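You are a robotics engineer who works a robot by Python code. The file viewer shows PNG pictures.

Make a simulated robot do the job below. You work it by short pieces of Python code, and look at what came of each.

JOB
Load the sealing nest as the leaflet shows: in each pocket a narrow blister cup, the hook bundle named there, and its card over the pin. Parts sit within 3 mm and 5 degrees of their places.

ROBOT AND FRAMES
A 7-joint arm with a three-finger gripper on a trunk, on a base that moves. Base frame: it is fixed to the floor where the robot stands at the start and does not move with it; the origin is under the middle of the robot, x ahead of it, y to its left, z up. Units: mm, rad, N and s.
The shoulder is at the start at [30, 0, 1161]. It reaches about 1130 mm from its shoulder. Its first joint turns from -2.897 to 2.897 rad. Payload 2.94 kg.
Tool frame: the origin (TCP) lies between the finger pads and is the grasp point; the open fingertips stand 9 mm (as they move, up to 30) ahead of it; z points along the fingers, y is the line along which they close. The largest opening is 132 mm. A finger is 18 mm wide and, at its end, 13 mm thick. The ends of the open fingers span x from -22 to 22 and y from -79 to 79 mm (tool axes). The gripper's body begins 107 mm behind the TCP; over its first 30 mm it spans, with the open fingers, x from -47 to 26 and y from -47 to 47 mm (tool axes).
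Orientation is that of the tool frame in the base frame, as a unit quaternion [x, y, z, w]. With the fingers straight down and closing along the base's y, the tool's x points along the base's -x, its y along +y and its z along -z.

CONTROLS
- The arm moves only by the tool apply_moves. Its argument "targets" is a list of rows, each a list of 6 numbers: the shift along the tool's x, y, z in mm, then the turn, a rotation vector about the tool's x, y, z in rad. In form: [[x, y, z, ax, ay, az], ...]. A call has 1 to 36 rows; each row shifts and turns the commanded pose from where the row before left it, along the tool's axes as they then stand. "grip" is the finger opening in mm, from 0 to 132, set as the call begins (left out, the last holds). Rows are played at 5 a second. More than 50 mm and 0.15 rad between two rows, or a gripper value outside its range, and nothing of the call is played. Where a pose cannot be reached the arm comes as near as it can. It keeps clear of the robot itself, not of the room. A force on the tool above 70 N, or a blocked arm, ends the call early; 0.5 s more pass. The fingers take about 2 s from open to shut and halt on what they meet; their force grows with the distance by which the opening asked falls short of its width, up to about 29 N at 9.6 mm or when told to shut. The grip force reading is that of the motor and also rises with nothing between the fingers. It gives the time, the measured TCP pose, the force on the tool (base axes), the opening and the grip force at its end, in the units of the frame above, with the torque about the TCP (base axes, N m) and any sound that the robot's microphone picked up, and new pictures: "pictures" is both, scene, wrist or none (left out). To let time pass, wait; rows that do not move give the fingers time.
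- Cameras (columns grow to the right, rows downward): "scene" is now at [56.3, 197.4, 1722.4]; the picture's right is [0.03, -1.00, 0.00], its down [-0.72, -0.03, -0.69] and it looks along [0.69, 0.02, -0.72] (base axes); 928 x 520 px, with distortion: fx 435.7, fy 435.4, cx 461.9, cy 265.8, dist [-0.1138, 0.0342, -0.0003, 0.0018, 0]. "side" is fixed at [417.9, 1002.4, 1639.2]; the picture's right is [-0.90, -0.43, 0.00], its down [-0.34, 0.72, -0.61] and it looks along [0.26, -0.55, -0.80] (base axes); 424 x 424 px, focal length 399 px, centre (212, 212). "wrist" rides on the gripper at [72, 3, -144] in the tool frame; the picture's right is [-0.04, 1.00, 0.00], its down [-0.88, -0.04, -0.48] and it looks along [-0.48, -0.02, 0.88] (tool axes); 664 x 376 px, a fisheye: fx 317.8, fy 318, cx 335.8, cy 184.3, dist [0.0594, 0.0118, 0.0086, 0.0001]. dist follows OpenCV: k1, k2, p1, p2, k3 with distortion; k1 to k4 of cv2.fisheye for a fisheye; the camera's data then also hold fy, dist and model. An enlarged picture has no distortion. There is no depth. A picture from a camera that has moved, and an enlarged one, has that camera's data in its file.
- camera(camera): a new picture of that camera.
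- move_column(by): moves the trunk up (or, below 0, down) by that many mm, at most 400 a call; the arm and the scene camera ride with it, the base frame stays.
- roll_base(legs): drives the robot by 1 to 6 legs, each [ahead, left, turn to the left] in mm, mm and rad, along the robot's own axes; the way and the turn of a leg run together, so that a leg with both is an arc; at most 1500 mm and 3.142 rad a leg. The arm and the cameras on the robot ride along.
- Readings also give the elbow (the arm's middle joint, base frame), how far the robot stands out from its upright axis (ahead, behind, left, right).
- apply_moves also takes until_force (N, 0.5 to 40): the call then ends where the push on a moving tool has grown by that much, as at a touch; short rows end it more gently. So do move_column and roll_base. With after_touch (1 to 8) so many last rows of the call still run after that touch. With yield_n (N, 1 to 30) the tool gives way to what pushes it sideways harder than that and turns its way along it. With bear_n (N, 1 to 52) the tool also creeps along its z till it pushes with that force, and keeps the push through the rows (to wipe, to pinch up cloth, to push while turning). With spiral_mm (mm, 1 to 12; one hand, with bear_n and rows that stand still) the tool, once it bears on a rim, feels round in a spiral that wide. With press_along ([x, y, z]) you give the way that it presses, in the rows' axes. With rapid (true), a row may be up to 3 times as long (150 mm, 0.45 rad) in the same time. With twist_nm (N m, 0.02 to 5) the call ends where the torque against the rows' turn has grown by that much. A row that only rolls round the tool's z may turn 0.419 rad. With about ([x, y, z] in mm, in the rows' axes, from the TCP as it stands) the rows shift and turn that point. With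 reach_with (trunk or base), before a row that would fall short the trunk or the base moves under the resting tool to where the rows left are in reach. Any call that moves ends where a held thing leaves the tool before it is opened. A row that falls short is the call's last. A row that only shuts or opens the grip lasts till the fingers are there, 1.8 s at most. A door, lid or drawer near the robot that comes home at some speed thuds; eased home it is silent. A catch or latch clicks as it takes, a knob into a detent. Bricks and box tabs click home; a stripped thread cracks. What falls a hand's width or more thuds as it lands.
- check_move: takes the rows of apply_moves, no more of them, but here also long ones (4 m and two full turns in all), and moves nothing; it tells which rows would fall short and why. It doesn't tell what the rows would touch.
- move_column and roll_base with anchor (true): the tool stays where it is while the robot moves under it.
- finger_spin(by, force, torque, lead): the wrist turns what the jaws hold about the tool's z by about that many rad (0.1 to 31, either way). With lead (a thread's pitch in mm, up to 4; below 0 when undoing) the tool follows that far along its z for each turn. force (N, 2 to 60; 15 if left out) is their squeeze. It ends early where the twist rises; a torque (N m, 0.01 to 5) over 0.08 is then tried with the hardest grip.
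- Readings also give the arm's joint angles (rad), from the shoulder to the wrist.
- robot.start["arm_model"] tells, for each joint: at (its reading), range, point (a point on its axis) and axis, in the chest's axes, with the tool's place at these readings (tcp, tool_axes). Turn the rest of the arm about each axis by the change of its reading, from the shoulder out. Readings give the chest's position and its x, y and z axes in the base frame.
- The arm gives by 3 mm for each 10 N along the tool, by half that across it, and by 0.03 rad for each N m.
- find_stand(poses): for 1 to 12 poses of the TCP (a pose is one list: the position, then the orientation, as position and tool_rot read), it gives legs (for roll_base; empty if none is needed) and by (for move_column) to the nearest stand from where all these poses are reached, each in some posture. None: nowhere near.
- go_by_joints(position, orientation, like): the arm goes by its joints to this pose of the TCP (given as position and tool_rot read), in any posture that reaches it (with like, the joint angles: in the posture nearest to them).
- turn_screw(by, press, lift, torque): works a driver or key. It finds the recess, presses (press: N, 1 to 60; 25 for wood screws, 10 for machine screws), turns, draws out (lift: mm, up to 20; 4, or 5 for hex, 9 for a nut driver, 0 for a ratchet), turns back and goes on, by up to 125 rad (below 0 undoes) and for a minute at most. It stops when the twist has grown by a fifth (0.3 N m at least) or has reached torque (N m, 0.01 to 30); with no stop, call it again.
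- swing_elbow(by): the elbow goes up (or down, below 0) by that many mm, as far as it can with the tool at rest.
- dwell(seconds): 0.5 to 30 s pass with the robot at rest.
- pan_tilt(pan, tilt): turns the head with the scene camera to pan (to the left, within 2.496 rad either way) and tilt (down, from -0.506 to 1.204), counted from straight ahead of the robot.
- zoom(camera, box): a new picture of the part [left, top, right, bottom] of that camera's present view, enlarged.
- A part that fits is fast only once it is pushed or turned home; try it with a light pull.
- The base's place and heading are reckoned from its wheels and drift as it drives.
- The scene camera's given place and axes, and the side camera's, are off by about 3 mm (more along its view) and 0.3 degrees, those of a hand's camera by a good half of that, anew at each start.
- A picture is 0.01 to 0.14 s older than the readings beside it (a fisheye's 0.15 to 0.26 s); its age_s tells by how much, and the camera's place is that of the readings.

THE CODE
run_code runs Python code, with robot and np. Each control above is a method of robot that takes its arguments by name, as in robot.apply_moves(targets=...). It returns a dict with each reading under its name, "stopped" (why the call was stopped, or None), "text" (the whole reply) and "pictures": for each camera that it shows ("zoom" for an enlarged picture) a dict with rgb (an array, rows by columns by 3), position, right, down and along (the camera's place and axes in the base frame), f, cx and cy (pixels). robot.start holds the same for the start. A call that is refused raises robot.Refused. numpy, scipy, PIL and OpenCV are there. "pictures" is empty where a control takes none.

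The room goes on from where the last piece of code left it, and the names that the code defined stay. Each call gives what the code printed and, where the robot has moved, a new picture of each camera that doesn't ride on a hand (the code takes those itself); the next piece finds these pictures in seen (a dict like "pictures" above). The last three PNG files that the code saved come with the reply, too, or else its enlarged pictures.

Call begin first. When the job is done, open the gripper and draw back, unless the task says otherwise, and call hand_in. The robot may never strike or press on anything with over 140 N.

Request:
begin()

```text
The code runs in /workdir/runs/start0.
clock: 0.0
position: [428.0, 257.3, 996.1]
tool_rot: [0.0, 1.0, -0.001, -0.001]
contact_force: [0.1, -0.1, -0.8]
moment: [-0.01, 0.0, 0.01]
width: 132.1
grip_force: 0.0
joint angles: [-0.572, 0.075, 0.468, 1.89, 0.0, 0.705, 0.572]
elbow: [169.5, 89.9, 1556.6]
trunk travel left (down, up): [-225.0, 315.0]
robot x, y, heading: [-0.3, 0.0, 0.001]
stands out: [494.0, 270.0, 345.0, 270.0]
chest position: [4.1, 4.1, 1160.2]
chest axes: [[1.0, 0.0, -0.0033], [0.0, 1.0, -0.0027], [0.0033, 0.0027, 1.0]]
head pan, tilt: [0.033, 0.799]
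at 0 s; pictures: scene, side
```

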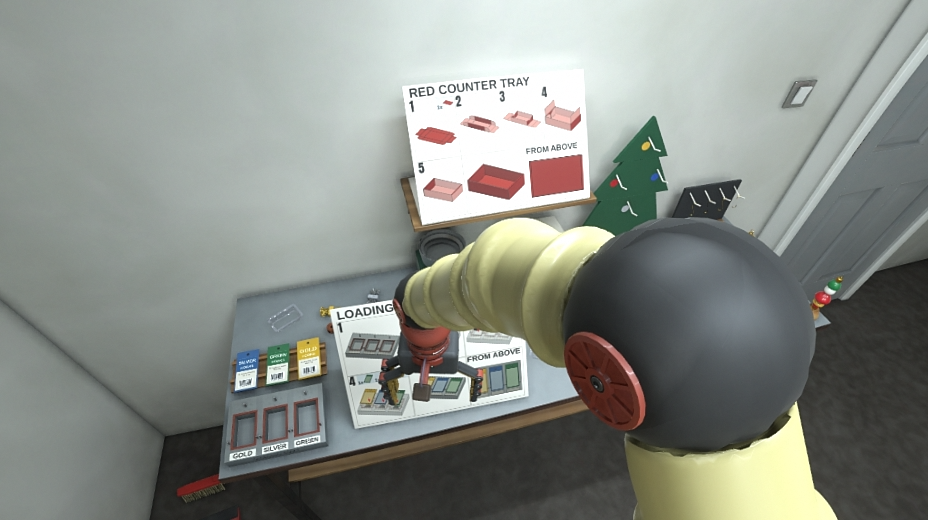

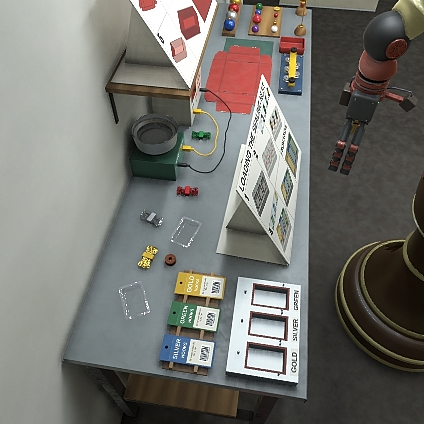

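```python
print(robot.start.keys())
print(robot.start['arm_model'])
from PIL import Image
def save(p,name):
    Image.fromarray(p['rgb']).save(name)
r=robot.zoom(camera='scene',box=[320,290,540,440]); save(r['pictures']['zoom'],'a.png')
print({k:v for k,v in r['pictures']['zoom'].items() if k!='rgb'}, r['pictures']['zoom']['rgb'].shape)
r=robot.zoom(camera='side',box=[100,170,320,400]); save(r['pictures']['zoom'],'b.png')
r=robot.zoom(camera='scene',box=[200,280,400,480]); save(r['pictures']['zoom'],'c.png')
```

```text
dict_keys(['stopped', 'text', 'clock', 'position', 'tool_rot', 'contact_force', 'moment', 'width', 'grip_force', 'joint angles', 'elbow', 'trunk travel left (down, up)', 'robot x, y, heading', 'stands out', 'chest position', 'chest axes', 'head pan, tilt', 'pictures', 'arm_model'])
{'at': [-0.57317, 0.07505, 0.46792, 1.89002, 0.00035, 0.70581, 0.57299], 'range': [[-2.86234, 2.86234], [-1.46608, 2.05949], [-0.45379, 1.65806], [0.03491, 2.56563], [-2.86234, 2.86234], [-2.00713, 2.00713], [-3.00197, 3.00197]], 'point': [[26.8, -2.7, -176.8], [26.2, -3.2, 1.2], [39.5, 5.3, 224.2], [165.9, 86.8, 394.8], [264.9, 150.7, 322.1], [419.1, 250.4, 109.7], [419.5, 250.7, 39.7]], 'axis': [[0.0033, 0.0027, -1.0], [-0.5423, 0.8402, 0.0005], [-0.5423, 0.8402, 0.0005], [-0.5423, 0.8402, 0.0005], [0.5493, 0.355, -0.7565], [-0.5421, 0.8403, 0.0007], [0.0056, 0.0044, -1.0]], 'slides': [False, False, False, False, False, False, False], 'tcp': [420.6, 251.5, -158.3], 'tool_axes': [[-1.0, 0.0, -0.0056], [0.0, 1.0, 0.0044], [0.0056, 0.0044, -1.0]]}
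{'position': array([  56.3,  197.4, 1722.4]), 'right': array([ 0.0329, -0.9995,  0.0026]), 'down': array([-0.7194, -0.0255, -0.6942]), 'along': array([ 0.6939,  0.021 , -0.7198]), 'f': 1451.0, 'cx': 575.5, 'cy': -80.9, 'age_s': 0.115} (518, 928, 3)
at 0 s; pictures: a.png, b.png, c.png
```

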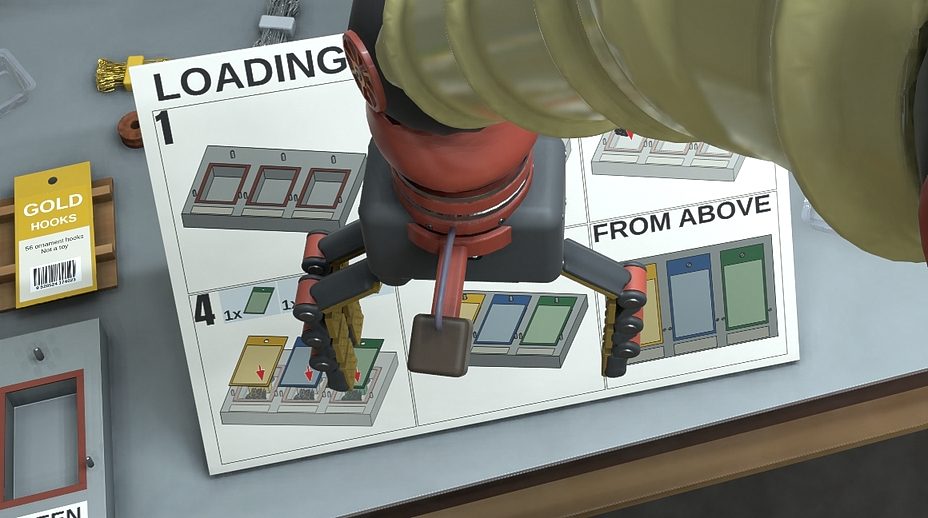

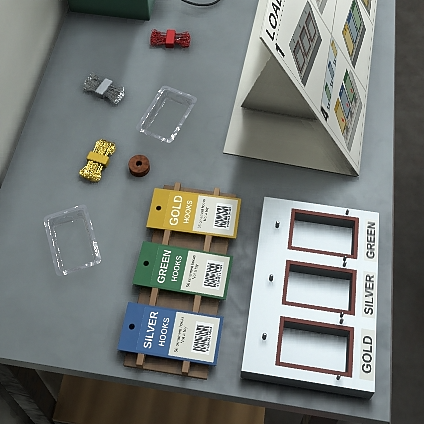

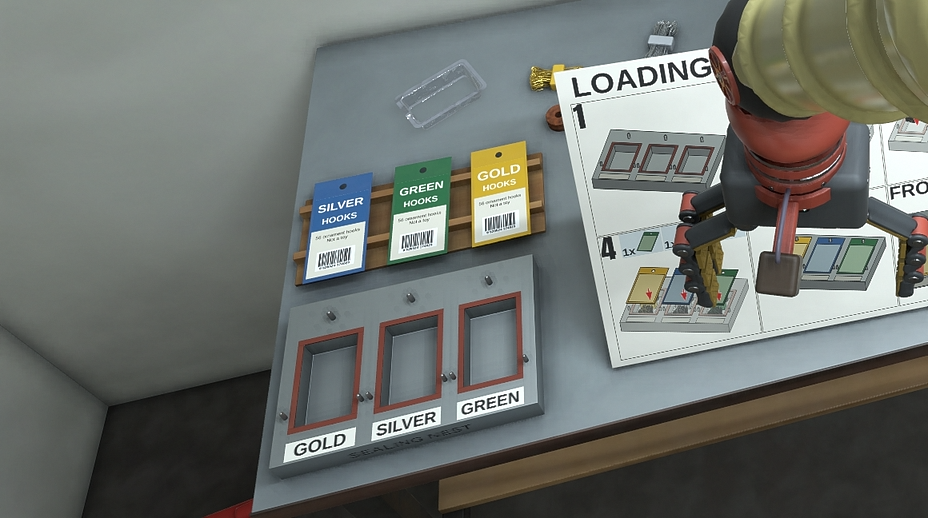

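```python
import cv2
from scipy.spatial.transform import Rotation as Rot
def ray(p,u,v):
    if p.get('dist') is not None and len(np.atleast_1d(p.get('dist')))>0:
        K=np.array([[p['f'],0,p['cx']],[0,p.get('fy',p['f']),p['cy']],[0,0,1.]])
        pt=np.array([[[u,v]]],float)
        if 'fish' in str(p.get('model')):
            x,y=cv2.fisheye.undistortPoints(pt,K,np.array(p['dist'],float))[0,0]
        else:
            x,y=cv2.undistortPoints(pt,K,np.array(p['dist'],float))[0,0]
    else:
        x=(u-p['cx'])/p['f'];y=(v-p['cy'])/p.get('fy',p['f'])
    d=x*np.array(p['right'])+y*np.array(p['down'])+np.array(p['along'])
    return np.array(p['position'],float),d/np.linalg.norm(d)
def onz(p,u,v,z):
    o,d=ray(p,u,v);return o+d*(z-o[2])/d[2]
def tri(obs):
    A=np.zeros((3,3));b=np.zeros(3);rs=[]
    for p,u,v in obs:
        o,d=ray(p,u,v);M=np.eye(3)-np.outer(d,d);A+=M;b+=M@o;rs.append((o,M))
    X=np.linalg.solve(A,b)
    return X,[round(float(np.linalg.norm(M@(X-o))),1) for o,M in rs]
def proj(p,X):
    X=np.atleast_2d(np.array(X,float))-np.array(p['position'])
    c=np.stack([X@np.array(p['right']),X@np.array(p['down']),X@np.array(p['along'])],1)
    K=np.array([[p['f'],0,p['cx']],[0,p.get('fy',p['f']),p['cy']],[0,0,1.]])
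    if p.get('dist') is not None and len(np.atleast_1d(p.get('dist')))>0:
        if 'fish' in str(p.get('model')):
            return cv2.fisheye.projectPoints(c.reshape(-1,1,3),np.zeros(3),np.zeros(3),K,np.array(p['dist'],float))[0][:,0]
        return cv2.projectPoints(c,np.zeros(3),np.zeros(3),K,np.array(p['dist'],float))[0][:,0]
    return np.stack([c[:,0]/c[:,2]*K[0,0]+K[0,2],c[:,1]/c[:,2]*K[1,1]+K[1,2]],1)
np.set_printoptions(precision=2,suppress=True,linewidth=150)
def meta(p): return {k:v for k,v in p.items() if k!='rgb'}
for k,p in robot.start['pictures'].items(): print(k,meta(p))
zs=robot.zoom(camera='side',box=[100,170,320,400])['pictures']['zoom']
zc=robot.zoom(camera='scene',box=[200,280,400,480])['pictures']['zoom']
print(meta(zs),zs['rgb'].shape)
for n,a,b in [('silverhole',(343,187),(131,327)),('greenhole',(420,170),(145,264)),('goldhole',(498,155),(158,208)),('spool',(553,117),(139,163)),('pin1',(331,315),(264,336)),('pin3',(489,280),(277,224)),('nestcorner',(533,255),(264,197))]:
    print(n,tri([(zc,*a),(zs,*b)]))
r=robot.camera(camera='wrist');print(meta(r['pictures']['wrist']));save(r['pictures']['wrist'],'w.png')
```

```text
scene {'position': array([  56.3,  197.4, 1722.4]), 'right': array([ 0.03, -1.  ,  0.  ]), 'down': array([-0.72, -0.03, -0.69]), 'along': array([ 0.69,  0.02, -0.72]), 'f': 435.7, 'cx': 461.9, 'cy': 265.8, 'fy': 435.4, 'dist': array([-0.11,  0.03, -0.  ,  0.  ,  0.  ]), 'model': 'radial', 'age_s': 0.115}
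wrist {'position': array([ 354. ,  259.3, 1140.4]), 'right': array([ 0.04,  1.  , -0.  ]), 'down': array([ 0.88, -0.04,  0.47]), 'along': array([ 0.47, -0.02, -0.88]), 'f': 317.8, 'cx': 335.8, 'cy': 184.3, 'fy': 318.0, 'dist': array([0.06, 0.01, 0.01, 0.  ]), 'model': 'fisheye', 'age_s': 0.194}
side {'position': array([ 417.9, 1002.4, 1639.2]), 'right': array([-0.9 , -0.43,  0.  ]), 'down': array([-0.34,  0.72, -0.61]), 'along': array([ 0.26, -0.55, -0.8 ]), 'f': 399.1, 'cx': 212.0, 'cy': 212.0, 'age_s': 0.091}
{'position': array([ 417.9, 1002.4, 1639.2]), 'right': array([-0.9 , -0.43,  0.  ]), 'down': array([-0.34,  0.72, -0.61]), 'along': array([ 0.26, -0.55, -0.8 ]), 'f': 735.7, 'cx': 215.7, 'cy': 77.4, 'age_s': 0.091} (424, 424, 3)
silverhole (array([636.6 , 777.75, 761.83]), [1.4, 1.4])
greenhole (array([658.47, 702.1 , 764.78]), [1.2, 1.2])
goldhole (array([681.09, 625.42, 762.78]), [1.5, 1.5])
spool (array([734.43, 577.63, 763.96]), [0.7, 0.7])
pin1 (array([487.98, 725.24, 778.9 ]), [1.7, 1.7])
pin3 (array([528.58, 586.95, 778.12]), [1.8, 1.8])
nestcorner (array([560.22, 554.27, 770.32]), [2.1, 2.1])
{'position': array([ 354. ,  259.3, 1140.4]), 'right': array([ 0.04,  1.  , -0.  ]), 'down': array([ 0.88, -0.04,  0.47]), 'along': array([ 0.47, -0.02, -0.88]), 'f': 317.8, 'cx': 335.8, 'cy': 184.3, 'fy': 318.0, 'dist': array([0.06, 0.01, 0.01, 0.  ]), 'model': 'fisheye', 'age_s': 0.194}
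at 0 s; pictures: w.png
```

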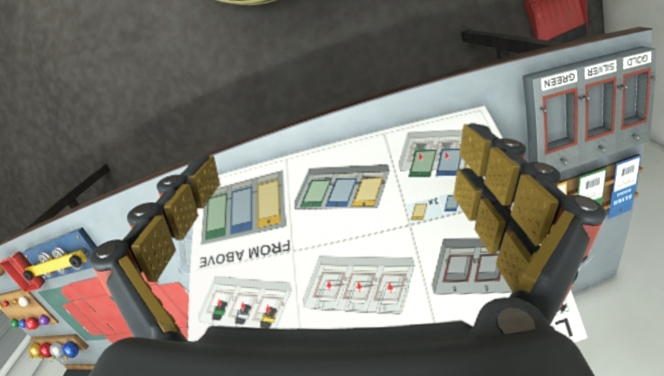

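```python
S={'last':robot.start}
def upd(r):
    S['last']=r; return r
def pose(r=None):
    r=r or S['last']; return np.array(r['position'],float),Rot.from_quat(r['tool_rot'])
# commanded pose tracking
CMD={'p':pose()[0],'R':pose()[1]}
def Rdown(yaw_deg=0,):
    return Rot.from_euler('z',yaw_deg,degrees=True)*Rot.from_quat([0,1,0,0])
def rows_to(p0,R0,p1,R1,step=40,astep=0.12):
    dp=np.array(p1,float)-p0; rv=(R0.inv()*R1).as_rotvec()
    n=int(max(1,np.ceil(np.linalg.norm(dp)/step),np.ceil(np.linalg.norm(rv)/astep)))
    rows=[];R=R0
    for i in range(n):
        rows.append(list(R.inv().apply(dp/n))+list(rv/n)); R=R*Rot.from_rotvec(rv/n)
    return [[float(x) for x in r] for r in rows]
def brief(r):
    R=Rot.from_quat(r['tool_rot'])
    e=(R*Rot.from_quat([0,1,0,0]).inv()).as_euler('xyz',degrees=True)
    print('t=%.1f'%r['clock'],'p',np.array(r['position']),'rpy',e,'F',r['contact_force'],'M',r['moment'],'w',r['width'],'gf',r['grip_force'],'stop',r['stopped'])
def goto(p,R=None,step=40,astep=0.12,quiet=False,**kw):
    p0,R0=pose()
    R=R if R is not None else R0
    rows=rows_to(p0,R0,p,R,step,astep)
    r=None
    while rows:
        r=upd(robot.apply_moves(targets=rows[:36],**kw)); rows=rows[36:]
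        if r['stopped']: break
    if not quiet: brief(r)
    return r
r=goto([428,257,1100],Rdown(0))
print(r['text'])
r=goto([400,640,1100],Rdown(16),pictures='both')
print(r['text'])
save(r['pictures']['wrist'],'w.png')
z=robot.zoom(camera='scene',box=[320,290,540,440]); save(z['pictures']['zoom'],'a.png')
```

```text
t=1.9 p [ 425.4  255.5 1103.1] rpy [ 0.   -0.11  0.  ] F [0.3, 0.7, 0.1] M [0.0, 0.0, 0.0] w 132.1 gf 0.1 stop None
clock: 1.9
position: [425.4, 255.5, 1103.1]
tool_rot: [0.0, 1.0, 0.0, 0.001]
contact_force: [0.3, 0.7, 0.1]
moment: [0.0, 0.0, 0.0]
width: 132.1
grip_force: 0.1
joint angles: [-0.572, -0.028, 0.361, 1.864, 0.0, 0.937, 0.571]
elbow: [120.3, 53.7, 1582.5]
joints allow a turn about the tool's z of: [2.443, -3.491]
trunk travel left (down, up): [-225.0, 315.0]
robot x, y, heading: [-0.3, 0.0, 0.001]
stands out: [489.0, 270.0, 343.0, 270.0]
chest position: [3.7, 3.8, 1160.3]
chest axes: [[1.0, 0.0, -0.003], [0.0, 1.0, -0.0025], [0.003, 0.0025, 1.0]]
head pan, tilt: [0.033, 0.799]
t=4.3 p [ 400.4  639.5 1101.1] rpy [-0.2   0.26 15.74] F [-0.3, 0.4, -0.2] M [0.06, -0.01, 0.0] w 132.1 gf 0.1 stop None
clock: 4.3
position: [400.4, 639.5, 1101.1]
tool_rot: [-0.137, 0.991, -0.002, -0.002]
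contact_force: [-0.3, 0.4, -0.2]
moment: [0.06, -0.01, 0.0]
width: 132.1
grip_force: 0.1
joint angles: [-1.045, 0.644, 0.169, 1.073, 0.0, 1.251, 0.77]
elbow: [193.2, 279.6, 1464.3]
joints allow a turn about the tool's z of: [2.094, -3.665]
trunk travel left (down, up): [-225.0, 315.0]
robot x, y, heading: [-0.3, 0.0, 0.001]
stands out: [458.0, 270.0, 731.0, 270.0]
chest position: [3.9, 7.6, 1160.3]
chest axes: [[1.0, -0.0001, -0.0036], [0.0001, 1.0, -0.0068], [0.0036, 0.0068, 1.0]]
head pan, tilt: [0.033, 0.799]
at 4 s; pictures: scene, side, w.png, a.png
```

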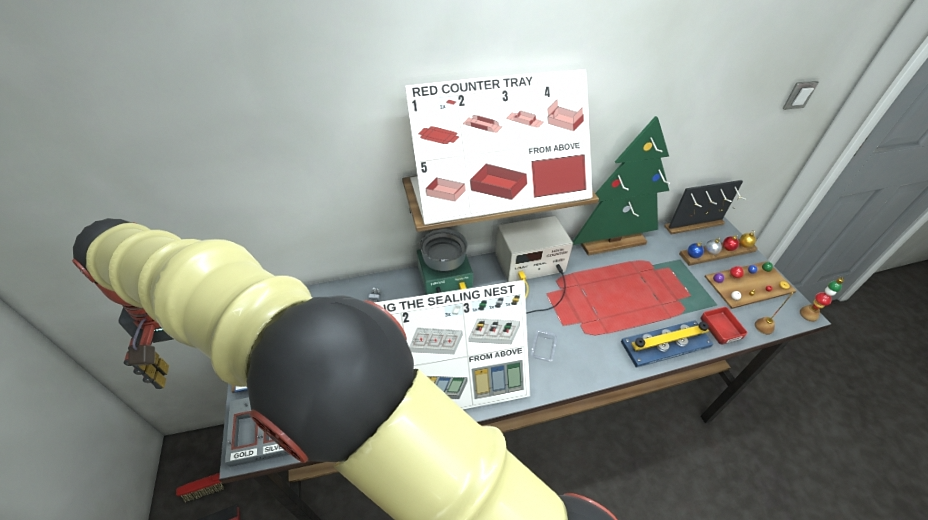

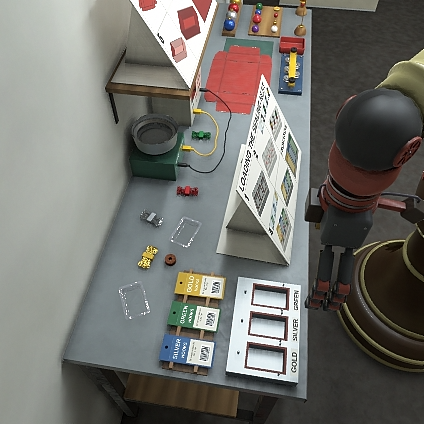

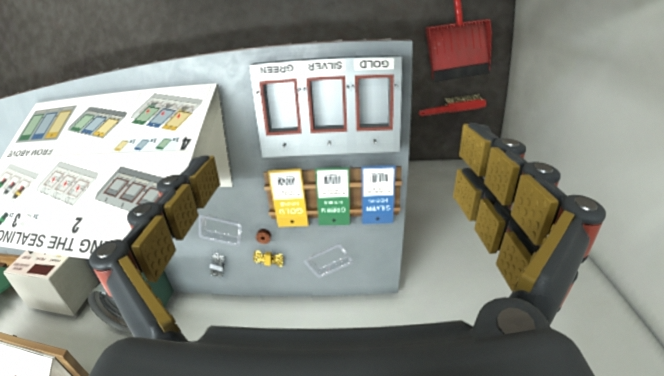

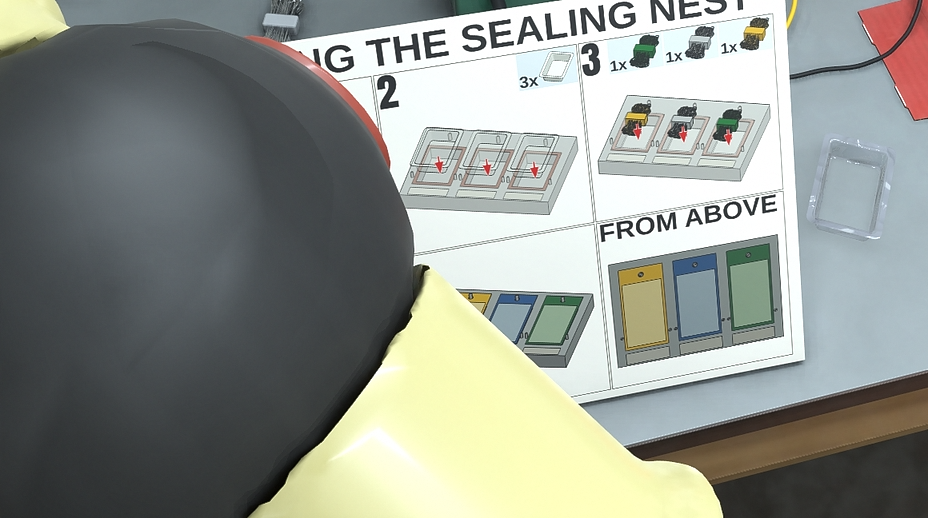

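```python
def Z(cam,box,name=None):
    p=robot.zoom(camera=cam,box=box)['pictures']['zoom']
    if name: save(p,name)
    return p
z1=Z('scene',[400,280,570,400],'a.png')
z2=Z('side',[140,0,320,180],'b.png')
z3=Z('side',[100,160,240,330],'c.png')
```

```text
at 4 s; pictures: a.png, b.png, c.png
```

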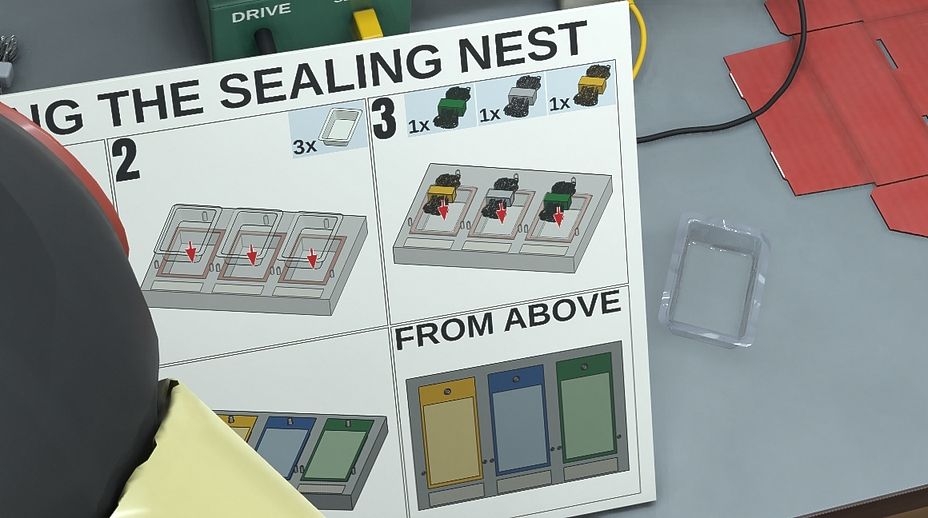

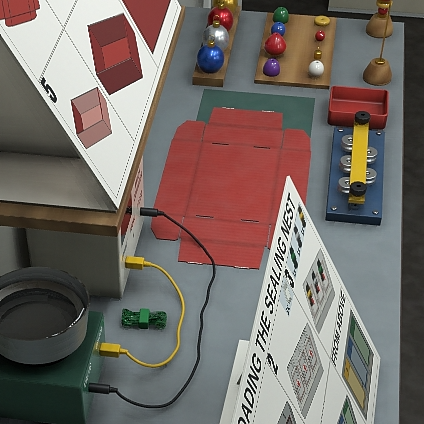

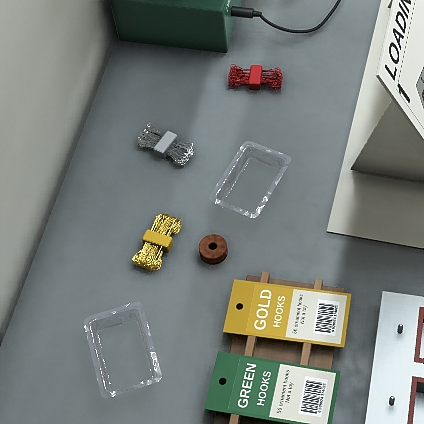

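```python
sc=seen['scene'];sd=seen['side']
for n,a,b in [('leaf top right',(523,281),(263,74)),('shelf front left',(414,227),(108,92)),('redbox corner',(744,338),(304,38))]:
    print(n,tri([(sc,*a),(sd,*b)]))
sc0=robot.start['pictures']['scene']
for n,a,b in [('leaf top left',(330,308),(235,190)),('leaf bottom left',(353,428),(290,265)),('table FL',(220,478),(307,398)),('table BL',(237,297),(62,359))]:
    print(n,tri([(sc0,*a),(sd,*b)]))
print('shelf',onz(sc,414,227,1000),onz(sc,597,198,1000))
for n,b in [('green',(201,135)),('red',(187,191)),('silver',(151,218)),('gold',(148,258)),('cupA',(134,302)),('cupB',(185,232))]:
    print(n,onz(sd,*b,760))
print('cupC',onz(sc,544,346,760))
print('edge',onz(sc,529,408,750),onz(sc,830,323,750))
z=Z('scene',[390,160,610,320],'a.png')
z=Z('side',[95,40,235,180],'b.png')
```

```text
leaf top right (array([ 698.69,   86.97, 1011.08]), [1.1, 1.1])
shelf front left (array([979.16, 353.43, 986.67]), [53.5, 53.5])
redbox corner (array([ 734.39, -552.57,  774.57]), [7.1, 7.1])
leaf top left (array([ 607.82,  492.22, 1008.05]), [3.2, 3.2])
leaf bottom left (array([457.12, 460.3 , 756.35]), [2.0, 2.0])
table FL (array([325.74, 739.85, 745.65]), [3.1, 3.1])
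table BL (array([835.72, 893.14, 749.98]), [4.0, 4.0])
shelf [ 882.89  347.7  1000.  ] [1025.89 -140.55 1000.  ]
green [870.87 126.33 760.  ]
red [802.04 357.53 760.  ]
silver [846.53 485.72 760.  ]
gold [788.75 598.55 760.  ]
cupA [756.77 716.46 760.  ]
cupB [740.74 487.18 760.  ]
cupC [699.33   3.89 760.  ]
edge [528.09  53.68 750.  ] [ 800.81 -861.01  750.  ]
at 4 s; pictures: a.png, b.png
```

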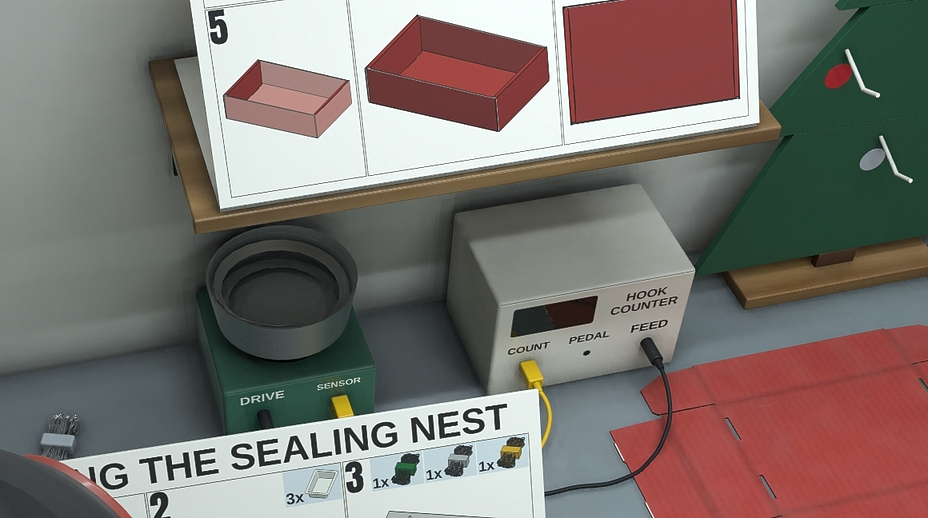

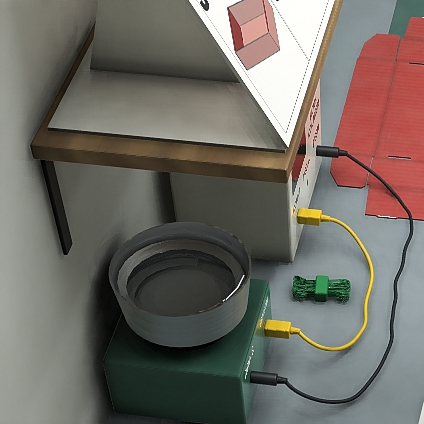

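```python
za=Z('scene',[390,160,610,320]);zb=Z('side',[95,40,235,180])
th=np.radians(16.6)
def T(p): return np.array([p[0]*np.cos(th)+p[1]*np.sin(th),-p[0]*np.sin(th)+p[1]*np.cos(th),p[2]])
for n,a,b in [('shelf FL top',(194,220),(288,169)),('shelf BL top',(149,62),(30,145)),('feeder FL top',(226,396),(244,387)),('counter FL top',(499,305),(289,178)),('plug y',(531,372),(310,216)),('plug k',(651,347),(328,152)),('plug y2',(342,405),(278,329))]:
    X,e=tri([(za,*a),(zb,*b)]);print(n,X,e,T(X))
for n,b in [('green',(201,135)),('red',(187,191)),('silver',(151,218)),('gold',(148,258)),('cupA',(134,302)),('cupB',(185,232))]:
    print(n,T(onz(sd,*b,760)))
for p in [[698.69,87,1011],[607.8,492.2,1008],[457,460,756],[325.7,739.85,745],[835.7,893,750],[528,53.7,750],[699,4,760],[488,725,779],[528.6,587,778]]: print(p,T(p))
```

```text
shelf FL top [ 793.35  328.03 1074.02] [2.8, 2.8] [ 854.     87.71 1074.02]
shelf BL top [ 988.64  384.88 1071.64] [1.8, 1.8] [1057.39   86.4  1071.64]
feeder FL top [856.54 326.39 811.1 ] [7.0, 7.0] [914.09  68.09 811.1 ]
counter FL top [926.77  88.99 864.49] [5.7, 5.7] [ 913.57 -179.49  864.49]
plug y [921.82  52.52 788.37] [3.1, 3.1] [ 898.4  -213.02  788.37]
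plug k [955.68 -60.56 788.88] [4.5, 4.5] [ 898.55 -331.06  788.88]
plug y2 [873.01 224.44 788.54] [4.5, 4.5] [900.75 -34.32 788.54]
green [ 870.66 -127.74  760.  ]
red [870.76 113.5  760.  ]
silver [950.02 223.63 760.  ]
gold [926.87 348.27 760.  ]
cupA [929.91 470.4  760.  ]
cupB [849.05 255.25 760.  ]
[698.69, 87, 1011] [ 694.43 -116.23 1011.  ]
[607.8, 492.2, 1008] [ 723.08  298.04 1008.  ]
[457, 460, 756] [569.37 310.27 756.  ]
[325.7, 739.85, 745] [523.49 615.97 745.  ]
[835.7, 893, 750] [1055.99  617.03  750.  ]
[528, 53.7, 750] [521.34 -99.38 750.  ]
[699, 4, 760] [ 671.01 -195.86  760.  ]
[488, 725, 779] [674.79 555.37 779.  ]
[528.6, 587, 778] [674.27 411.52 778.  ]
at 4 s; pictures: 017_zoom.png, 018_zoom.png
```

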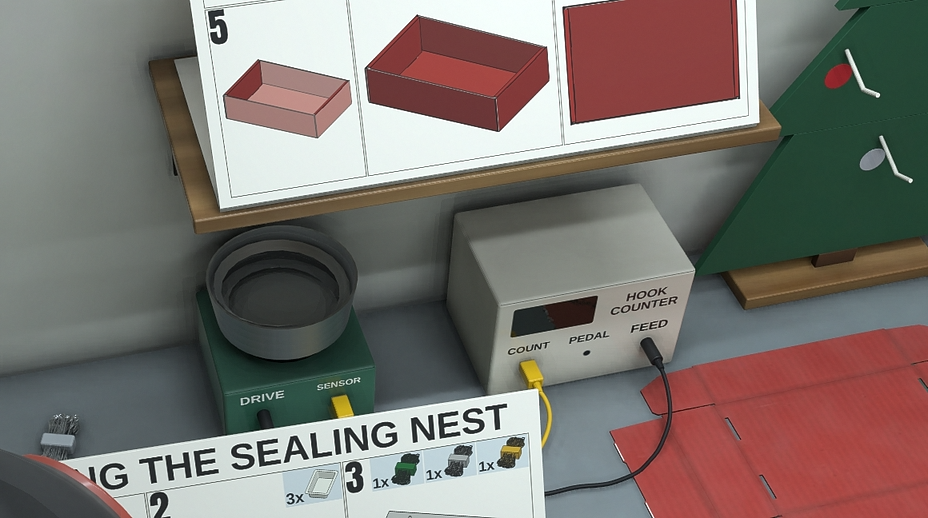

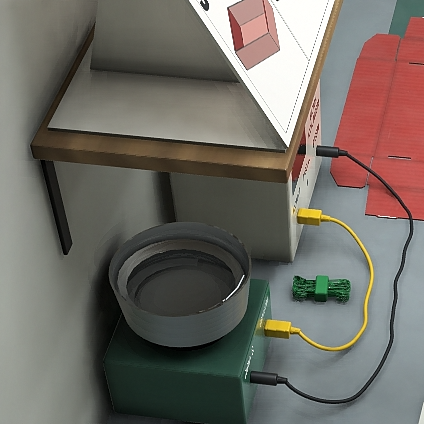

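```python
print('brush',T(onz(sc0,200,490,20)),T(onz(sc0,215,515,20)),'leg',T(onz(sc0,302,500,0)))
r=goto([400,-100,1150],Rdown(0))
p=Z('scene',[320,270,550,440],'a.png')
```

```text
brush [ 804.27 1015.01   20.  ] [699.84 948.76  20.  ] leg [691.52 633.84   0.  ]
t=9.2 p [ 403.   -99.8 1142.6] rpy [ 0.11 -0.23  0.46] F [0.2, 0.0, 0.6] M [0.0, 0.03, 0.02] w 132.1 gf 0.1 stop None
at 9 s; pictures: scene, side, a.png
```

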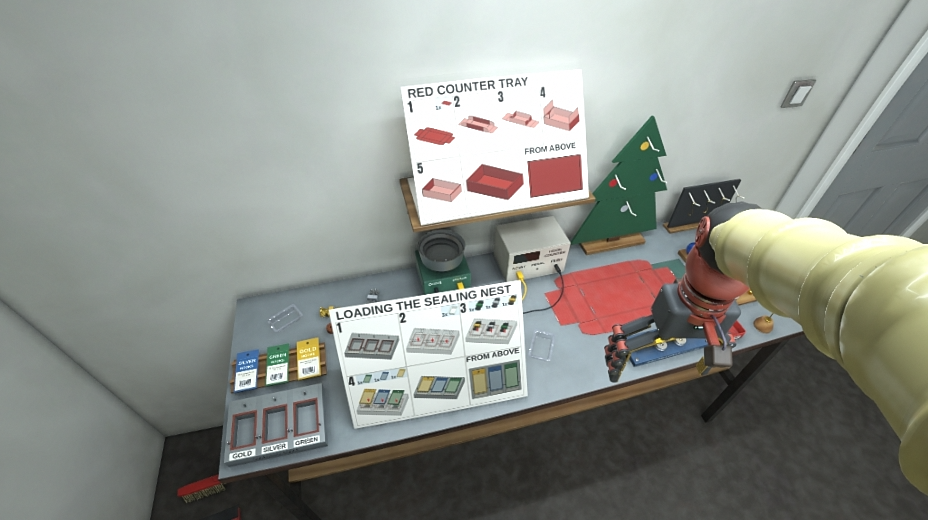

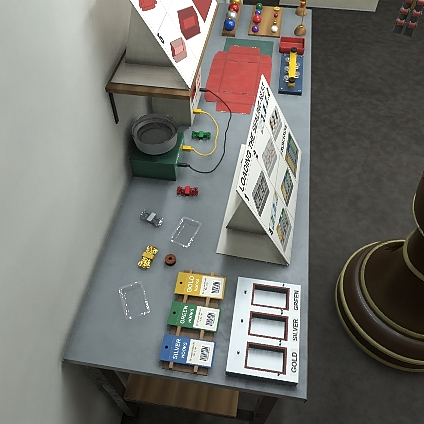

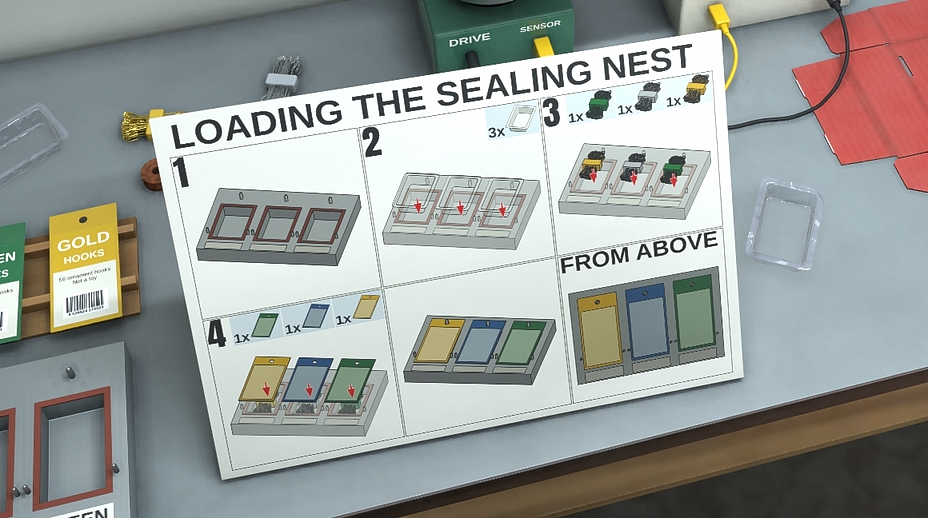

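```python
r=upd(robot.roll_base(legs=[[0,0,float(th)],[0,300,0],[180,0,0]]));print(r['text'])
r=upd(robot.pan_tilt(pan=0.0,tilt=0.95))
```

```text
clock: 13.9
position: [499.8, 350.5, 1144.8]
tool_rot: [-0.147, 0.989, 0.004, 0.003]
contact_force: [-0.4, 0.0, 0.4]
moment: [-0.01, 0.01, 0.02]
width: 132.1
grip_force: 0.1
joint angles: [0.271, -0.265, 0.375, 2.009, 0.01, 1.018, -0.283]
elbow: [124.8, 340.7, 1595.5]
trunk travel left (down, up): [-225.0, 315.0]
robot x, y, heading: [88.7, 332.4, 0.297]
stands out: [457.0, 292.0, 274.0, 270.0]
chest position: [89.5, 333.7, 1159.8]
chest axes: [[0.9584, 0.2854, -0.0014], [-0.2854, 0.9584, -0.0005], [0.0012, 0.0009, 1.0]]
head pan, tilt: [0.033, 0.799]
at 15 s; pictures: scene, side
```

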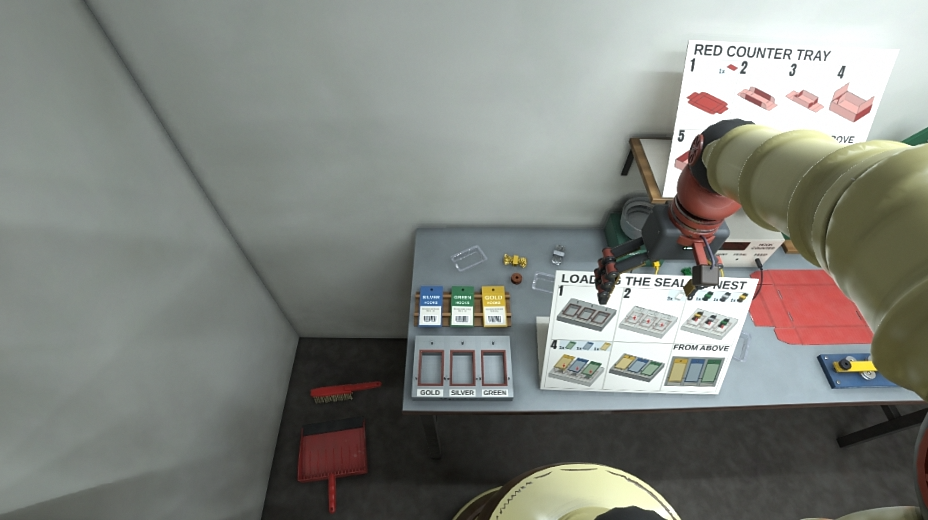

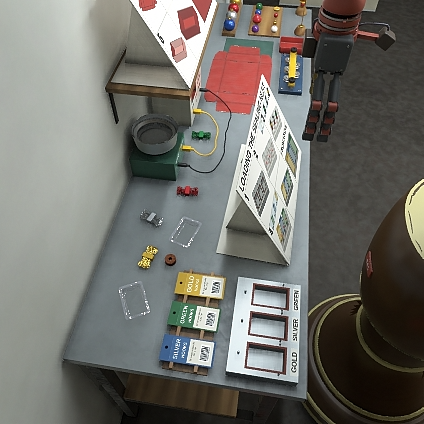

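```python
def W(u,v,z): return np.array([u*np.cos(th)-v*np.sin(th),u*np.sin(th)+v*np.cos(th),z])
sN=Z('scene',[385,325,540,412],'a.png')
sK=Z('scene',[385,270,540,357],'b.png')
sA=Z('scene',[435,225,590,312],'c.png')
print(meta(sN))
```

```text
{'position': array([  77.8,  528.4, 1711.6]), 'right': array([ 0.29, -0.96,  0.  ]), 'down': array([-0.78, -0.23, -0.58]), 'along': array([ 0.56,  0.17, -0.81]), 'f': 2524.7, 'cx': 461.3, 'cy': -344.1, 'age_s': 0.091}
at 15 s; pictures: a.png, b.png, c.png
```

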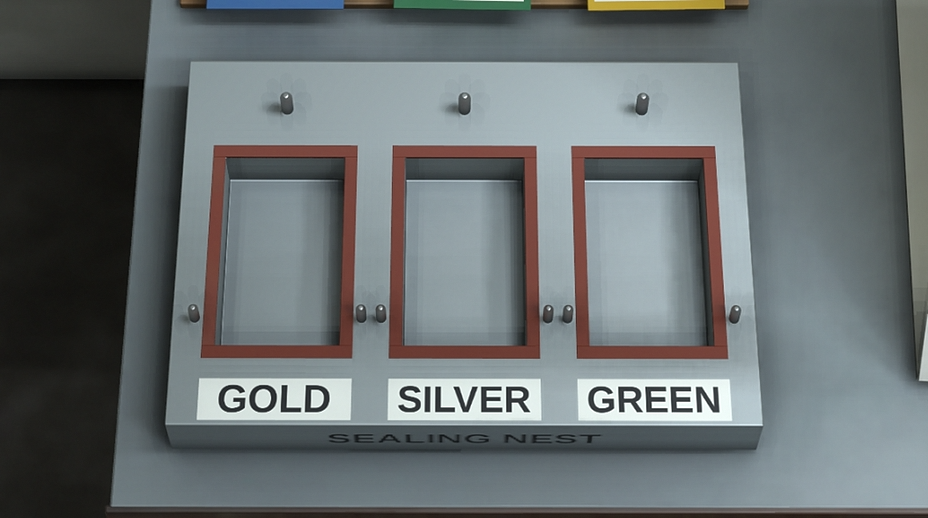

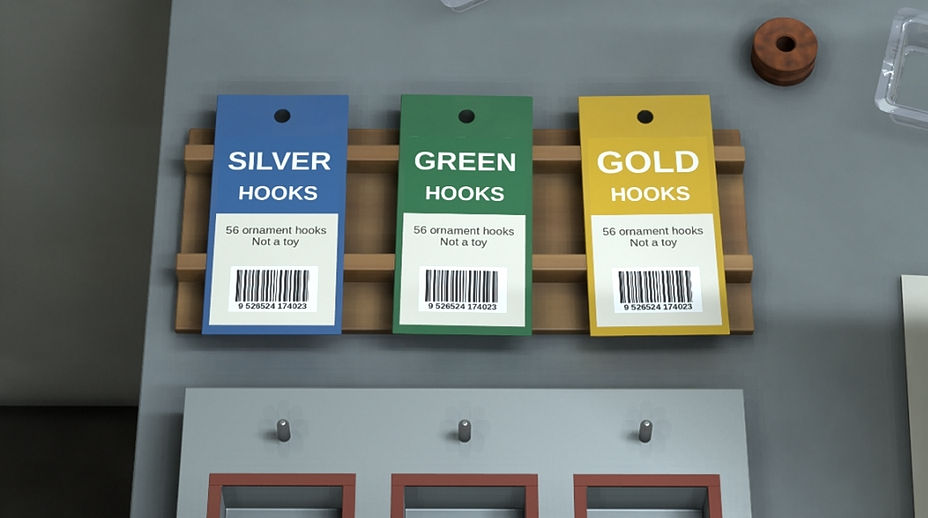

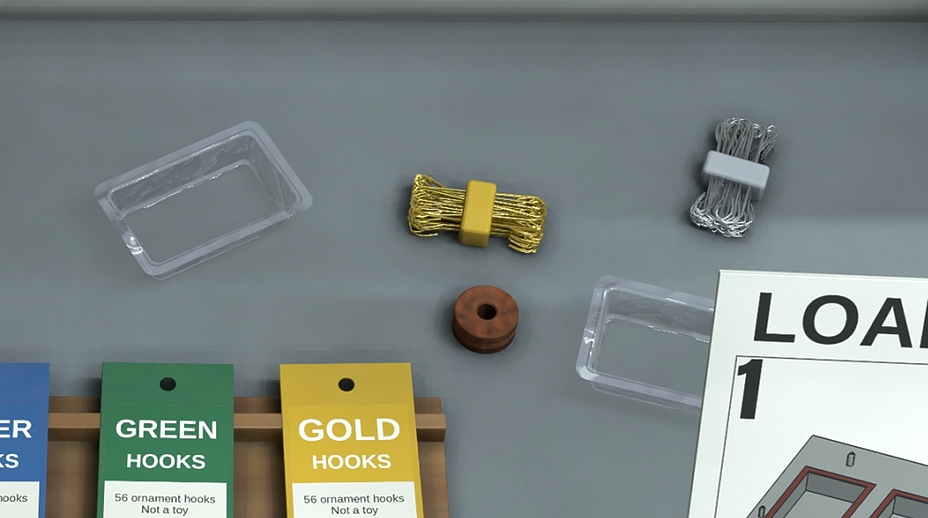

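```python
for n,px in [('nest',[(191,62),(737,63),(762,425),(166,424)]),('g out',[(215,146),(357,146),(352,358),(201,358)]),('s out',[(393,146),(537,146),(540,358),(389,358)]),('s in',[(406,158),(524,158),(526,345),(403,345)]),('gr out',[(571,146),(715,146),(728,359),(577,359)]),('pins base',[(287,110),(464,110),(642,111),(194,318),(361,319),(381,319),(547,319),(568,319),(735,320)])]:
    print(n);print(np.array([T(onz(sN,*q,772)) for q in px]))
print('cupA');print(np.array([T(onz(sA,*q,768)) for q in [(91,188),(253,118),(316,202),(152,282)]]))
print('cards');print(np.array([T(onz(sK,*q,764)) for q in [(217,95),(349,95),(341,334),(202,334),(282,116),(401,95),(532,95),(531,335),(393,334),(466,116),(579,96),(709,95),(730,334),(590,336),(645,117)]]))
r=goto(W(560,480,1145),Rdown(16.6))
r=goto(W(600,480,900),Rdown(16.6),pictures='wrist');save(r['pictures']['wrist'],'w.png')
print(r['text'])
```

```text
nest
[[691.59 595.06 772.  ]
 [691.42 371.12 772.  ]
 [541.59 371.09 772.  ]
 [541.7  594.98 772.  ]]
g out
[[654.42 583.07 772.  ]
 [654.49 526.04 772.  ]
 [567.2  525.77 772.  ]
 [567.13 583.38 772.  ]]
s out
[[654.51 511.58 772.  ]
 [654.58 453.75 772.  ]
 [567.29 454.04 772.  ]
 [567.22 511.65 772.  ]]
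s in
[[649.33 506.29 772.  ]
 [649.39 459.04 772.  ]
 [572.38 459.31 772.  ]
 [572.33 506.38 772.  ]]
gr out
[[654.6  440.09 772.  ]
 [654.67 382.25 772.  ]
 [566.99 382.33 772.  ]
 [566.92 439.93 772.  ]]
pins base
[[670.2  554.8  772.  ]
 [670.29 483.07 772.  ]
 [669.94 410.95 772.  ]
 [582.92 587.03 772.  ]
 [582.6  522.7  772.  ]
 [582.61 515.   772.  ]
 [582.69 451.08 772.  ]
 [582.7  442.99 772.  ]
 [582.38 378.7  772.  ]]
cupA
[[930.14 517.04 768.  ]
 [971.08 442.   768.  ]
 [922.31 414.2  768.  ]
 [877.82 488.92 768.  ]]
cards
[[837.42 591.29 764.  ]
 [837.5  533.4  764.  ]
 [720.38 533.62 764.  ]
 [720.31 590.9  764.  ]
 [826.57 562.33 764.  ]
 [837.53 510.6  764.  ]
 [837.61 453.14 764.  ]
 [720.02 455.33 764.  ]
 [720.41 512.19 764.  ]
 [826.68 482.09 764.  ]
 [837.11 432.54 764.  ]
 [837.71 375.5  764.  ]
 [720.58 373.31 764.  ]
 [719.59 431.03 764.  ]
 [826.26 404.04 764.  ]]
t=17.2 p [ 397.7  620.8 1143.6] rpy [-0.26 -0.19 16.91] F [1.0, 0.7, -0.8] M [0.03, 0.0, 0.04] w 132.1 gf 0.0 stop None
t=19.0 p [436.3 629.9 901.5] rpy [ 0.16  0.32 16.21] F [-0.4, 0.1, -0.1] M [-0.02, -0.05, 0.01] w 132.1 gf 0.1 stop None
clock: 19.0
position: [436.3, 629.9, 901.5]
tool_rot: [-0.141, 0.99, 0.001, -0.003]
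contact_force: [-0.4, 0.1, -0.1]
moment: [-0.02, -0.05, 0.01]
width: 132.1
grip_force: 0.1
joint angles: [-0.44, 0.089, 0.658, 1.922, 0.016, 0.473, 0.433]
elbow: [267.6, 473.3, 1521.5]
joints allow a turn about the tool's z of: [2.443, -3.316]
trunk travel left (down, up): [-225.0, 315.0]
robot x, y, heading: [88.4, 332.3, 0.297]
stands out: [485.0, 292.0, 275.0, 270.0]
chest position: [91.2, 337.1, 1160.2]
chest axes: [[0.9584, 0.2853, -0.0038], [-0.2853, 0.9584, -0.0025], [0.003, 0.0035, 1.0]]
head pan, tilt: [0.002, 0.948]
at 19 s; pictures: scene, side, w.png
```

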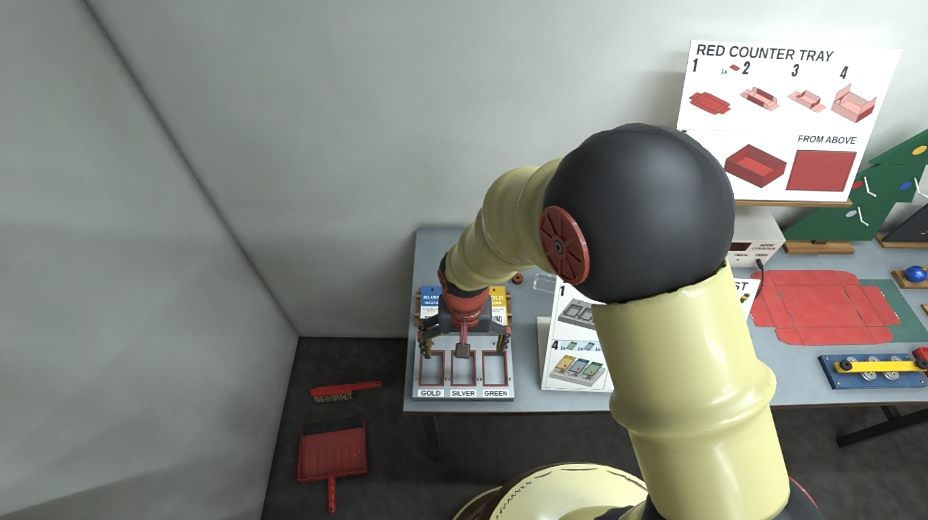

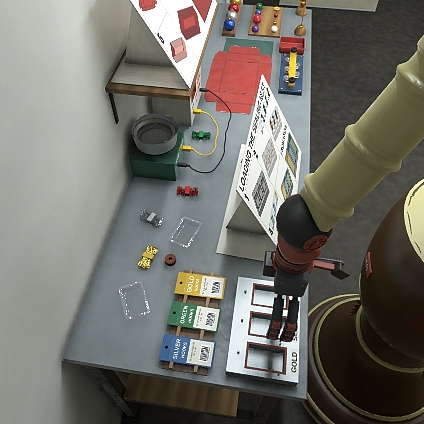

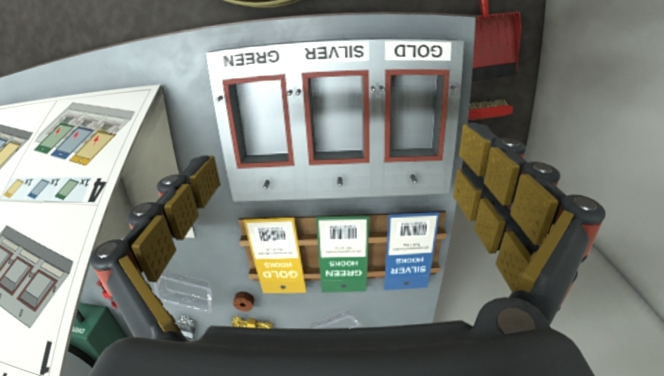

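```python
def Wm(uvz):
    uvz=np.atleast_2d(np.array(uvz,float));c,s=np.cos(th),np.sin(th)
    return np.stack([uvz[:,0]*c-uvz[:,1]*s,uvz[:,0]*s+uvz[:,1]*c,uvz[:,2]],1)
def ortho(p,uc,vc,z,hu,hv,s=5,grid=10):
    # image up = +u, image left = +v
    us=uc+hu-(np.arange(int(2*hu*s))+.5)/s; vs=vc+hv-(np.arange(int(2*hv*s))+.5)/s
    U,V=np.meshgrid(us,vs,indexing='ij')
    X=Wm(np.stack([U.ravel(),V.ravel(),np.full(U.size,z)],1))
    q=proj(p,X).reshape(U.shape+(2,)).astype(np.float32)
    im=cv2.remap(p['rgb'],q[...,0],q[...,1],cv2.INTER_CUBIC)
    raw=im.copy()
    if grid:
        for u in np.arange(np.ceil((uc-hu)/grid)*grid,uc+hu,grid):
            y=int(round((uc+hu-u)*s-.5)); cv2.line(im,(0,y),(8,y),(255,255,0),1); cv2.putText(im,'%d'%u,(10,y+4),0,0.38,(255,255,0),1)
            for v in np.arange(np.ceil((vc-hv)/grid)*grid,vc+hv,grid):
                x=int(round((vc+hv-v)*s-.5)); cv2.circle(im,(x,y),1,(255,0,255),-1)
        for v in np.arange(np.ceil((vc-hv)/grid)*grid,vc+hv,grid):
            x=int(round((vc+hv-v)*s-.5)); cv2.line(im,(x,0),(x,8),(255,255,0),1); cv2.putText(im,'%d'%v,(x-12,20),0,0.38,(255,255,0),1)
    return im,raw,us,vs
def zoom_at(cam,pts,margin=6,pic=None):
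    p=pic or robot.camera(camera=cam)['pictures'][cam]
    q=proj(p,Wm(pts));H,Wd=p['rgb'].shape[:2]
    l,t=q.min(0)-margin; r_,b=q.max(0)+margin
    cx,cy=(l+r_)/2,(t+b)/2; w=max(r_-l,(b-t)*Wd/H); h=w*H/Wd
    w=min(w,Wd);h=min(h,H)
    cx=np.clip(cx,w/2,Wd-w/2);cy=np.clip(cy,h/2,H-h/2)
    box=[int(round(x)) for x in (cx-w/2,cy-h/2,cx+w/2,cy+h/2)]
    z=robot.zoom(camera=cam,box=box)['pictures']['zoom']
    z['tcp']=pose()
    return z
def box(uc,vc,z,hu,hv): return [[uc+a*hu,vc+b*hv,z] for a in(-1,1) for b in(-1,1)]
def sv(im,name): Image.fromarray(im).save(name)
views=[]
z=zoom_at('wrist',box(620,483,772,60,110));views.append(z);save(z,'a.png');print(meta(z),z['rgb'].shape)
sv(ortho(z,620,483,772,70,115,4)[0],'b.png')
```

```text
{'position': array([ 364.8,  611.2, 1044.4]), 'right': array([-0.24,  0.97,  0.  ]), 'down': array([0.86, 0.21, 0.47]), 'along': array([ 0.46,  0.12, -0.88]), 'f': 730.7, 'cx': 324.3, 'cy': 464.1, 'age_s': 0.195, 'tcp': (array([436.3, 629.9, 901.5]), Rotation.from_matrix(array([[-0.96, -0.28, -0.01],
                            [-0.28,  0.96,  0.  ],
                            [ 0.01,  0.  , -1.  ]])))} (664, 664, 3)
at 19 s; pictures: a.png, b.png
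```

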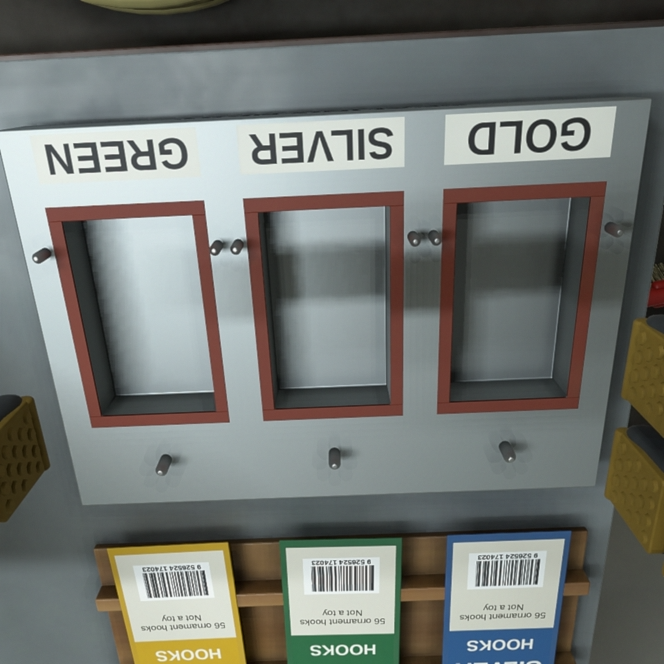

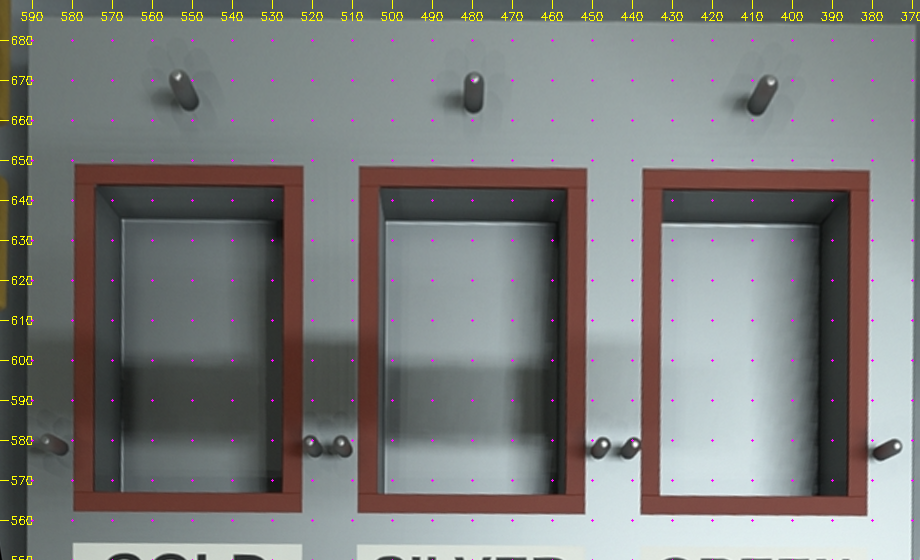

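```python
def goto2(p,R=None,tol=0.7,n=2,**kw):
    r=goto(p,R,quiet=True,**kw)
    for i in range(n):
        if r['stopped']: break
        p0,R0=pose()
        if np.linalg.norm(p0-p)<tol and (R is None or (R0.inv()*R).magnitude()<0.004): break
        r=goto(p,R,quiet=True,**kw)
    brief(r);return r
for (u,v,z,yaw) in [(600,480,840,16.6),(600,480,880,16.6+60),(610,490,870,16.6+120),(610,500,870,16.6-60),(610,500,870,16.6-120)]:
    p0,R0=pose()
    if yaw<0 and (R0*Rdown(0).inv()).as_euler('xyz',degrees=True)[2]>60: goto(W(600,490,880),Rdown(16.6),quiet=True)
    r=goto(W(u,v,z),Rdown(yaw)); print(r['joint angles'])
    robot.dwell(seconds=0.5)
    zz=zoom_at('wrist',box(608,481,772,48,104));views.append(zz)
sv(np.hstack([v['rgb'] for v in views[1:3]]),'a.png');sv(np.hstack([v['rgb'] for v in views[3:6]]),'b.png')
```

```text
t=19.9 p [437.3 632.7 839. ] rpy [ 0.11 -0.02 16.8 ] F [-0.6, -0.2, 0.7] M [-0.01, 0.03, 0.03] w 132.1 gf 0.0 stop None
[-0.445, 0.197, 0.723, 1.868, 0.007, 0.351, 0.435]
t=22.7 p [438.5 630.7 880.4] rpy [ 0.05  0.25 76.68] F [0.5, -0.7, 0.0] M [-0.02, -0.01, 0.04] w 132.1 gf 0.0 stop None
[-0.445, 0.126, 0.681, 1.899, -0.005, 0.438, -0.6]
t=25.7 p [444.9 644.9 870.3] rpy [  0.15  -0.06 136.57] F [-0.1, 0.4, 0.3] M [0.0, -0.01, -0.01] w 132.1 gf 0.0 stop None
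[-0.456, 0.164, 0.684, 1.861, 0.002, 0.429, -1.641]
t=32.3 p [440.9 654.6 869.5] rpy [  0.34   0.38 -43.69] F [-0.3, -0.5, 0.2] M [0.02, 0.01, 0.0] w 132.1 gf 0.0 stop None
[-0.473, 0.171, 0.684, 1.852, 0.017, 0.426, 1.51]
t=34.9 p [441.  652.6 870.5] rpy [   0.11   -0.23 -103.49] F [0.4, -1.2, 0.5] M [-0.02, 0.02, 0.05] w 132.1 gf 0.1 stop None
[-0.476, 0.169, 0.682, 1.852, -0.009, 0.436, 2.578]
at 35 s; pictures: scene, side, a.png, b.png
```

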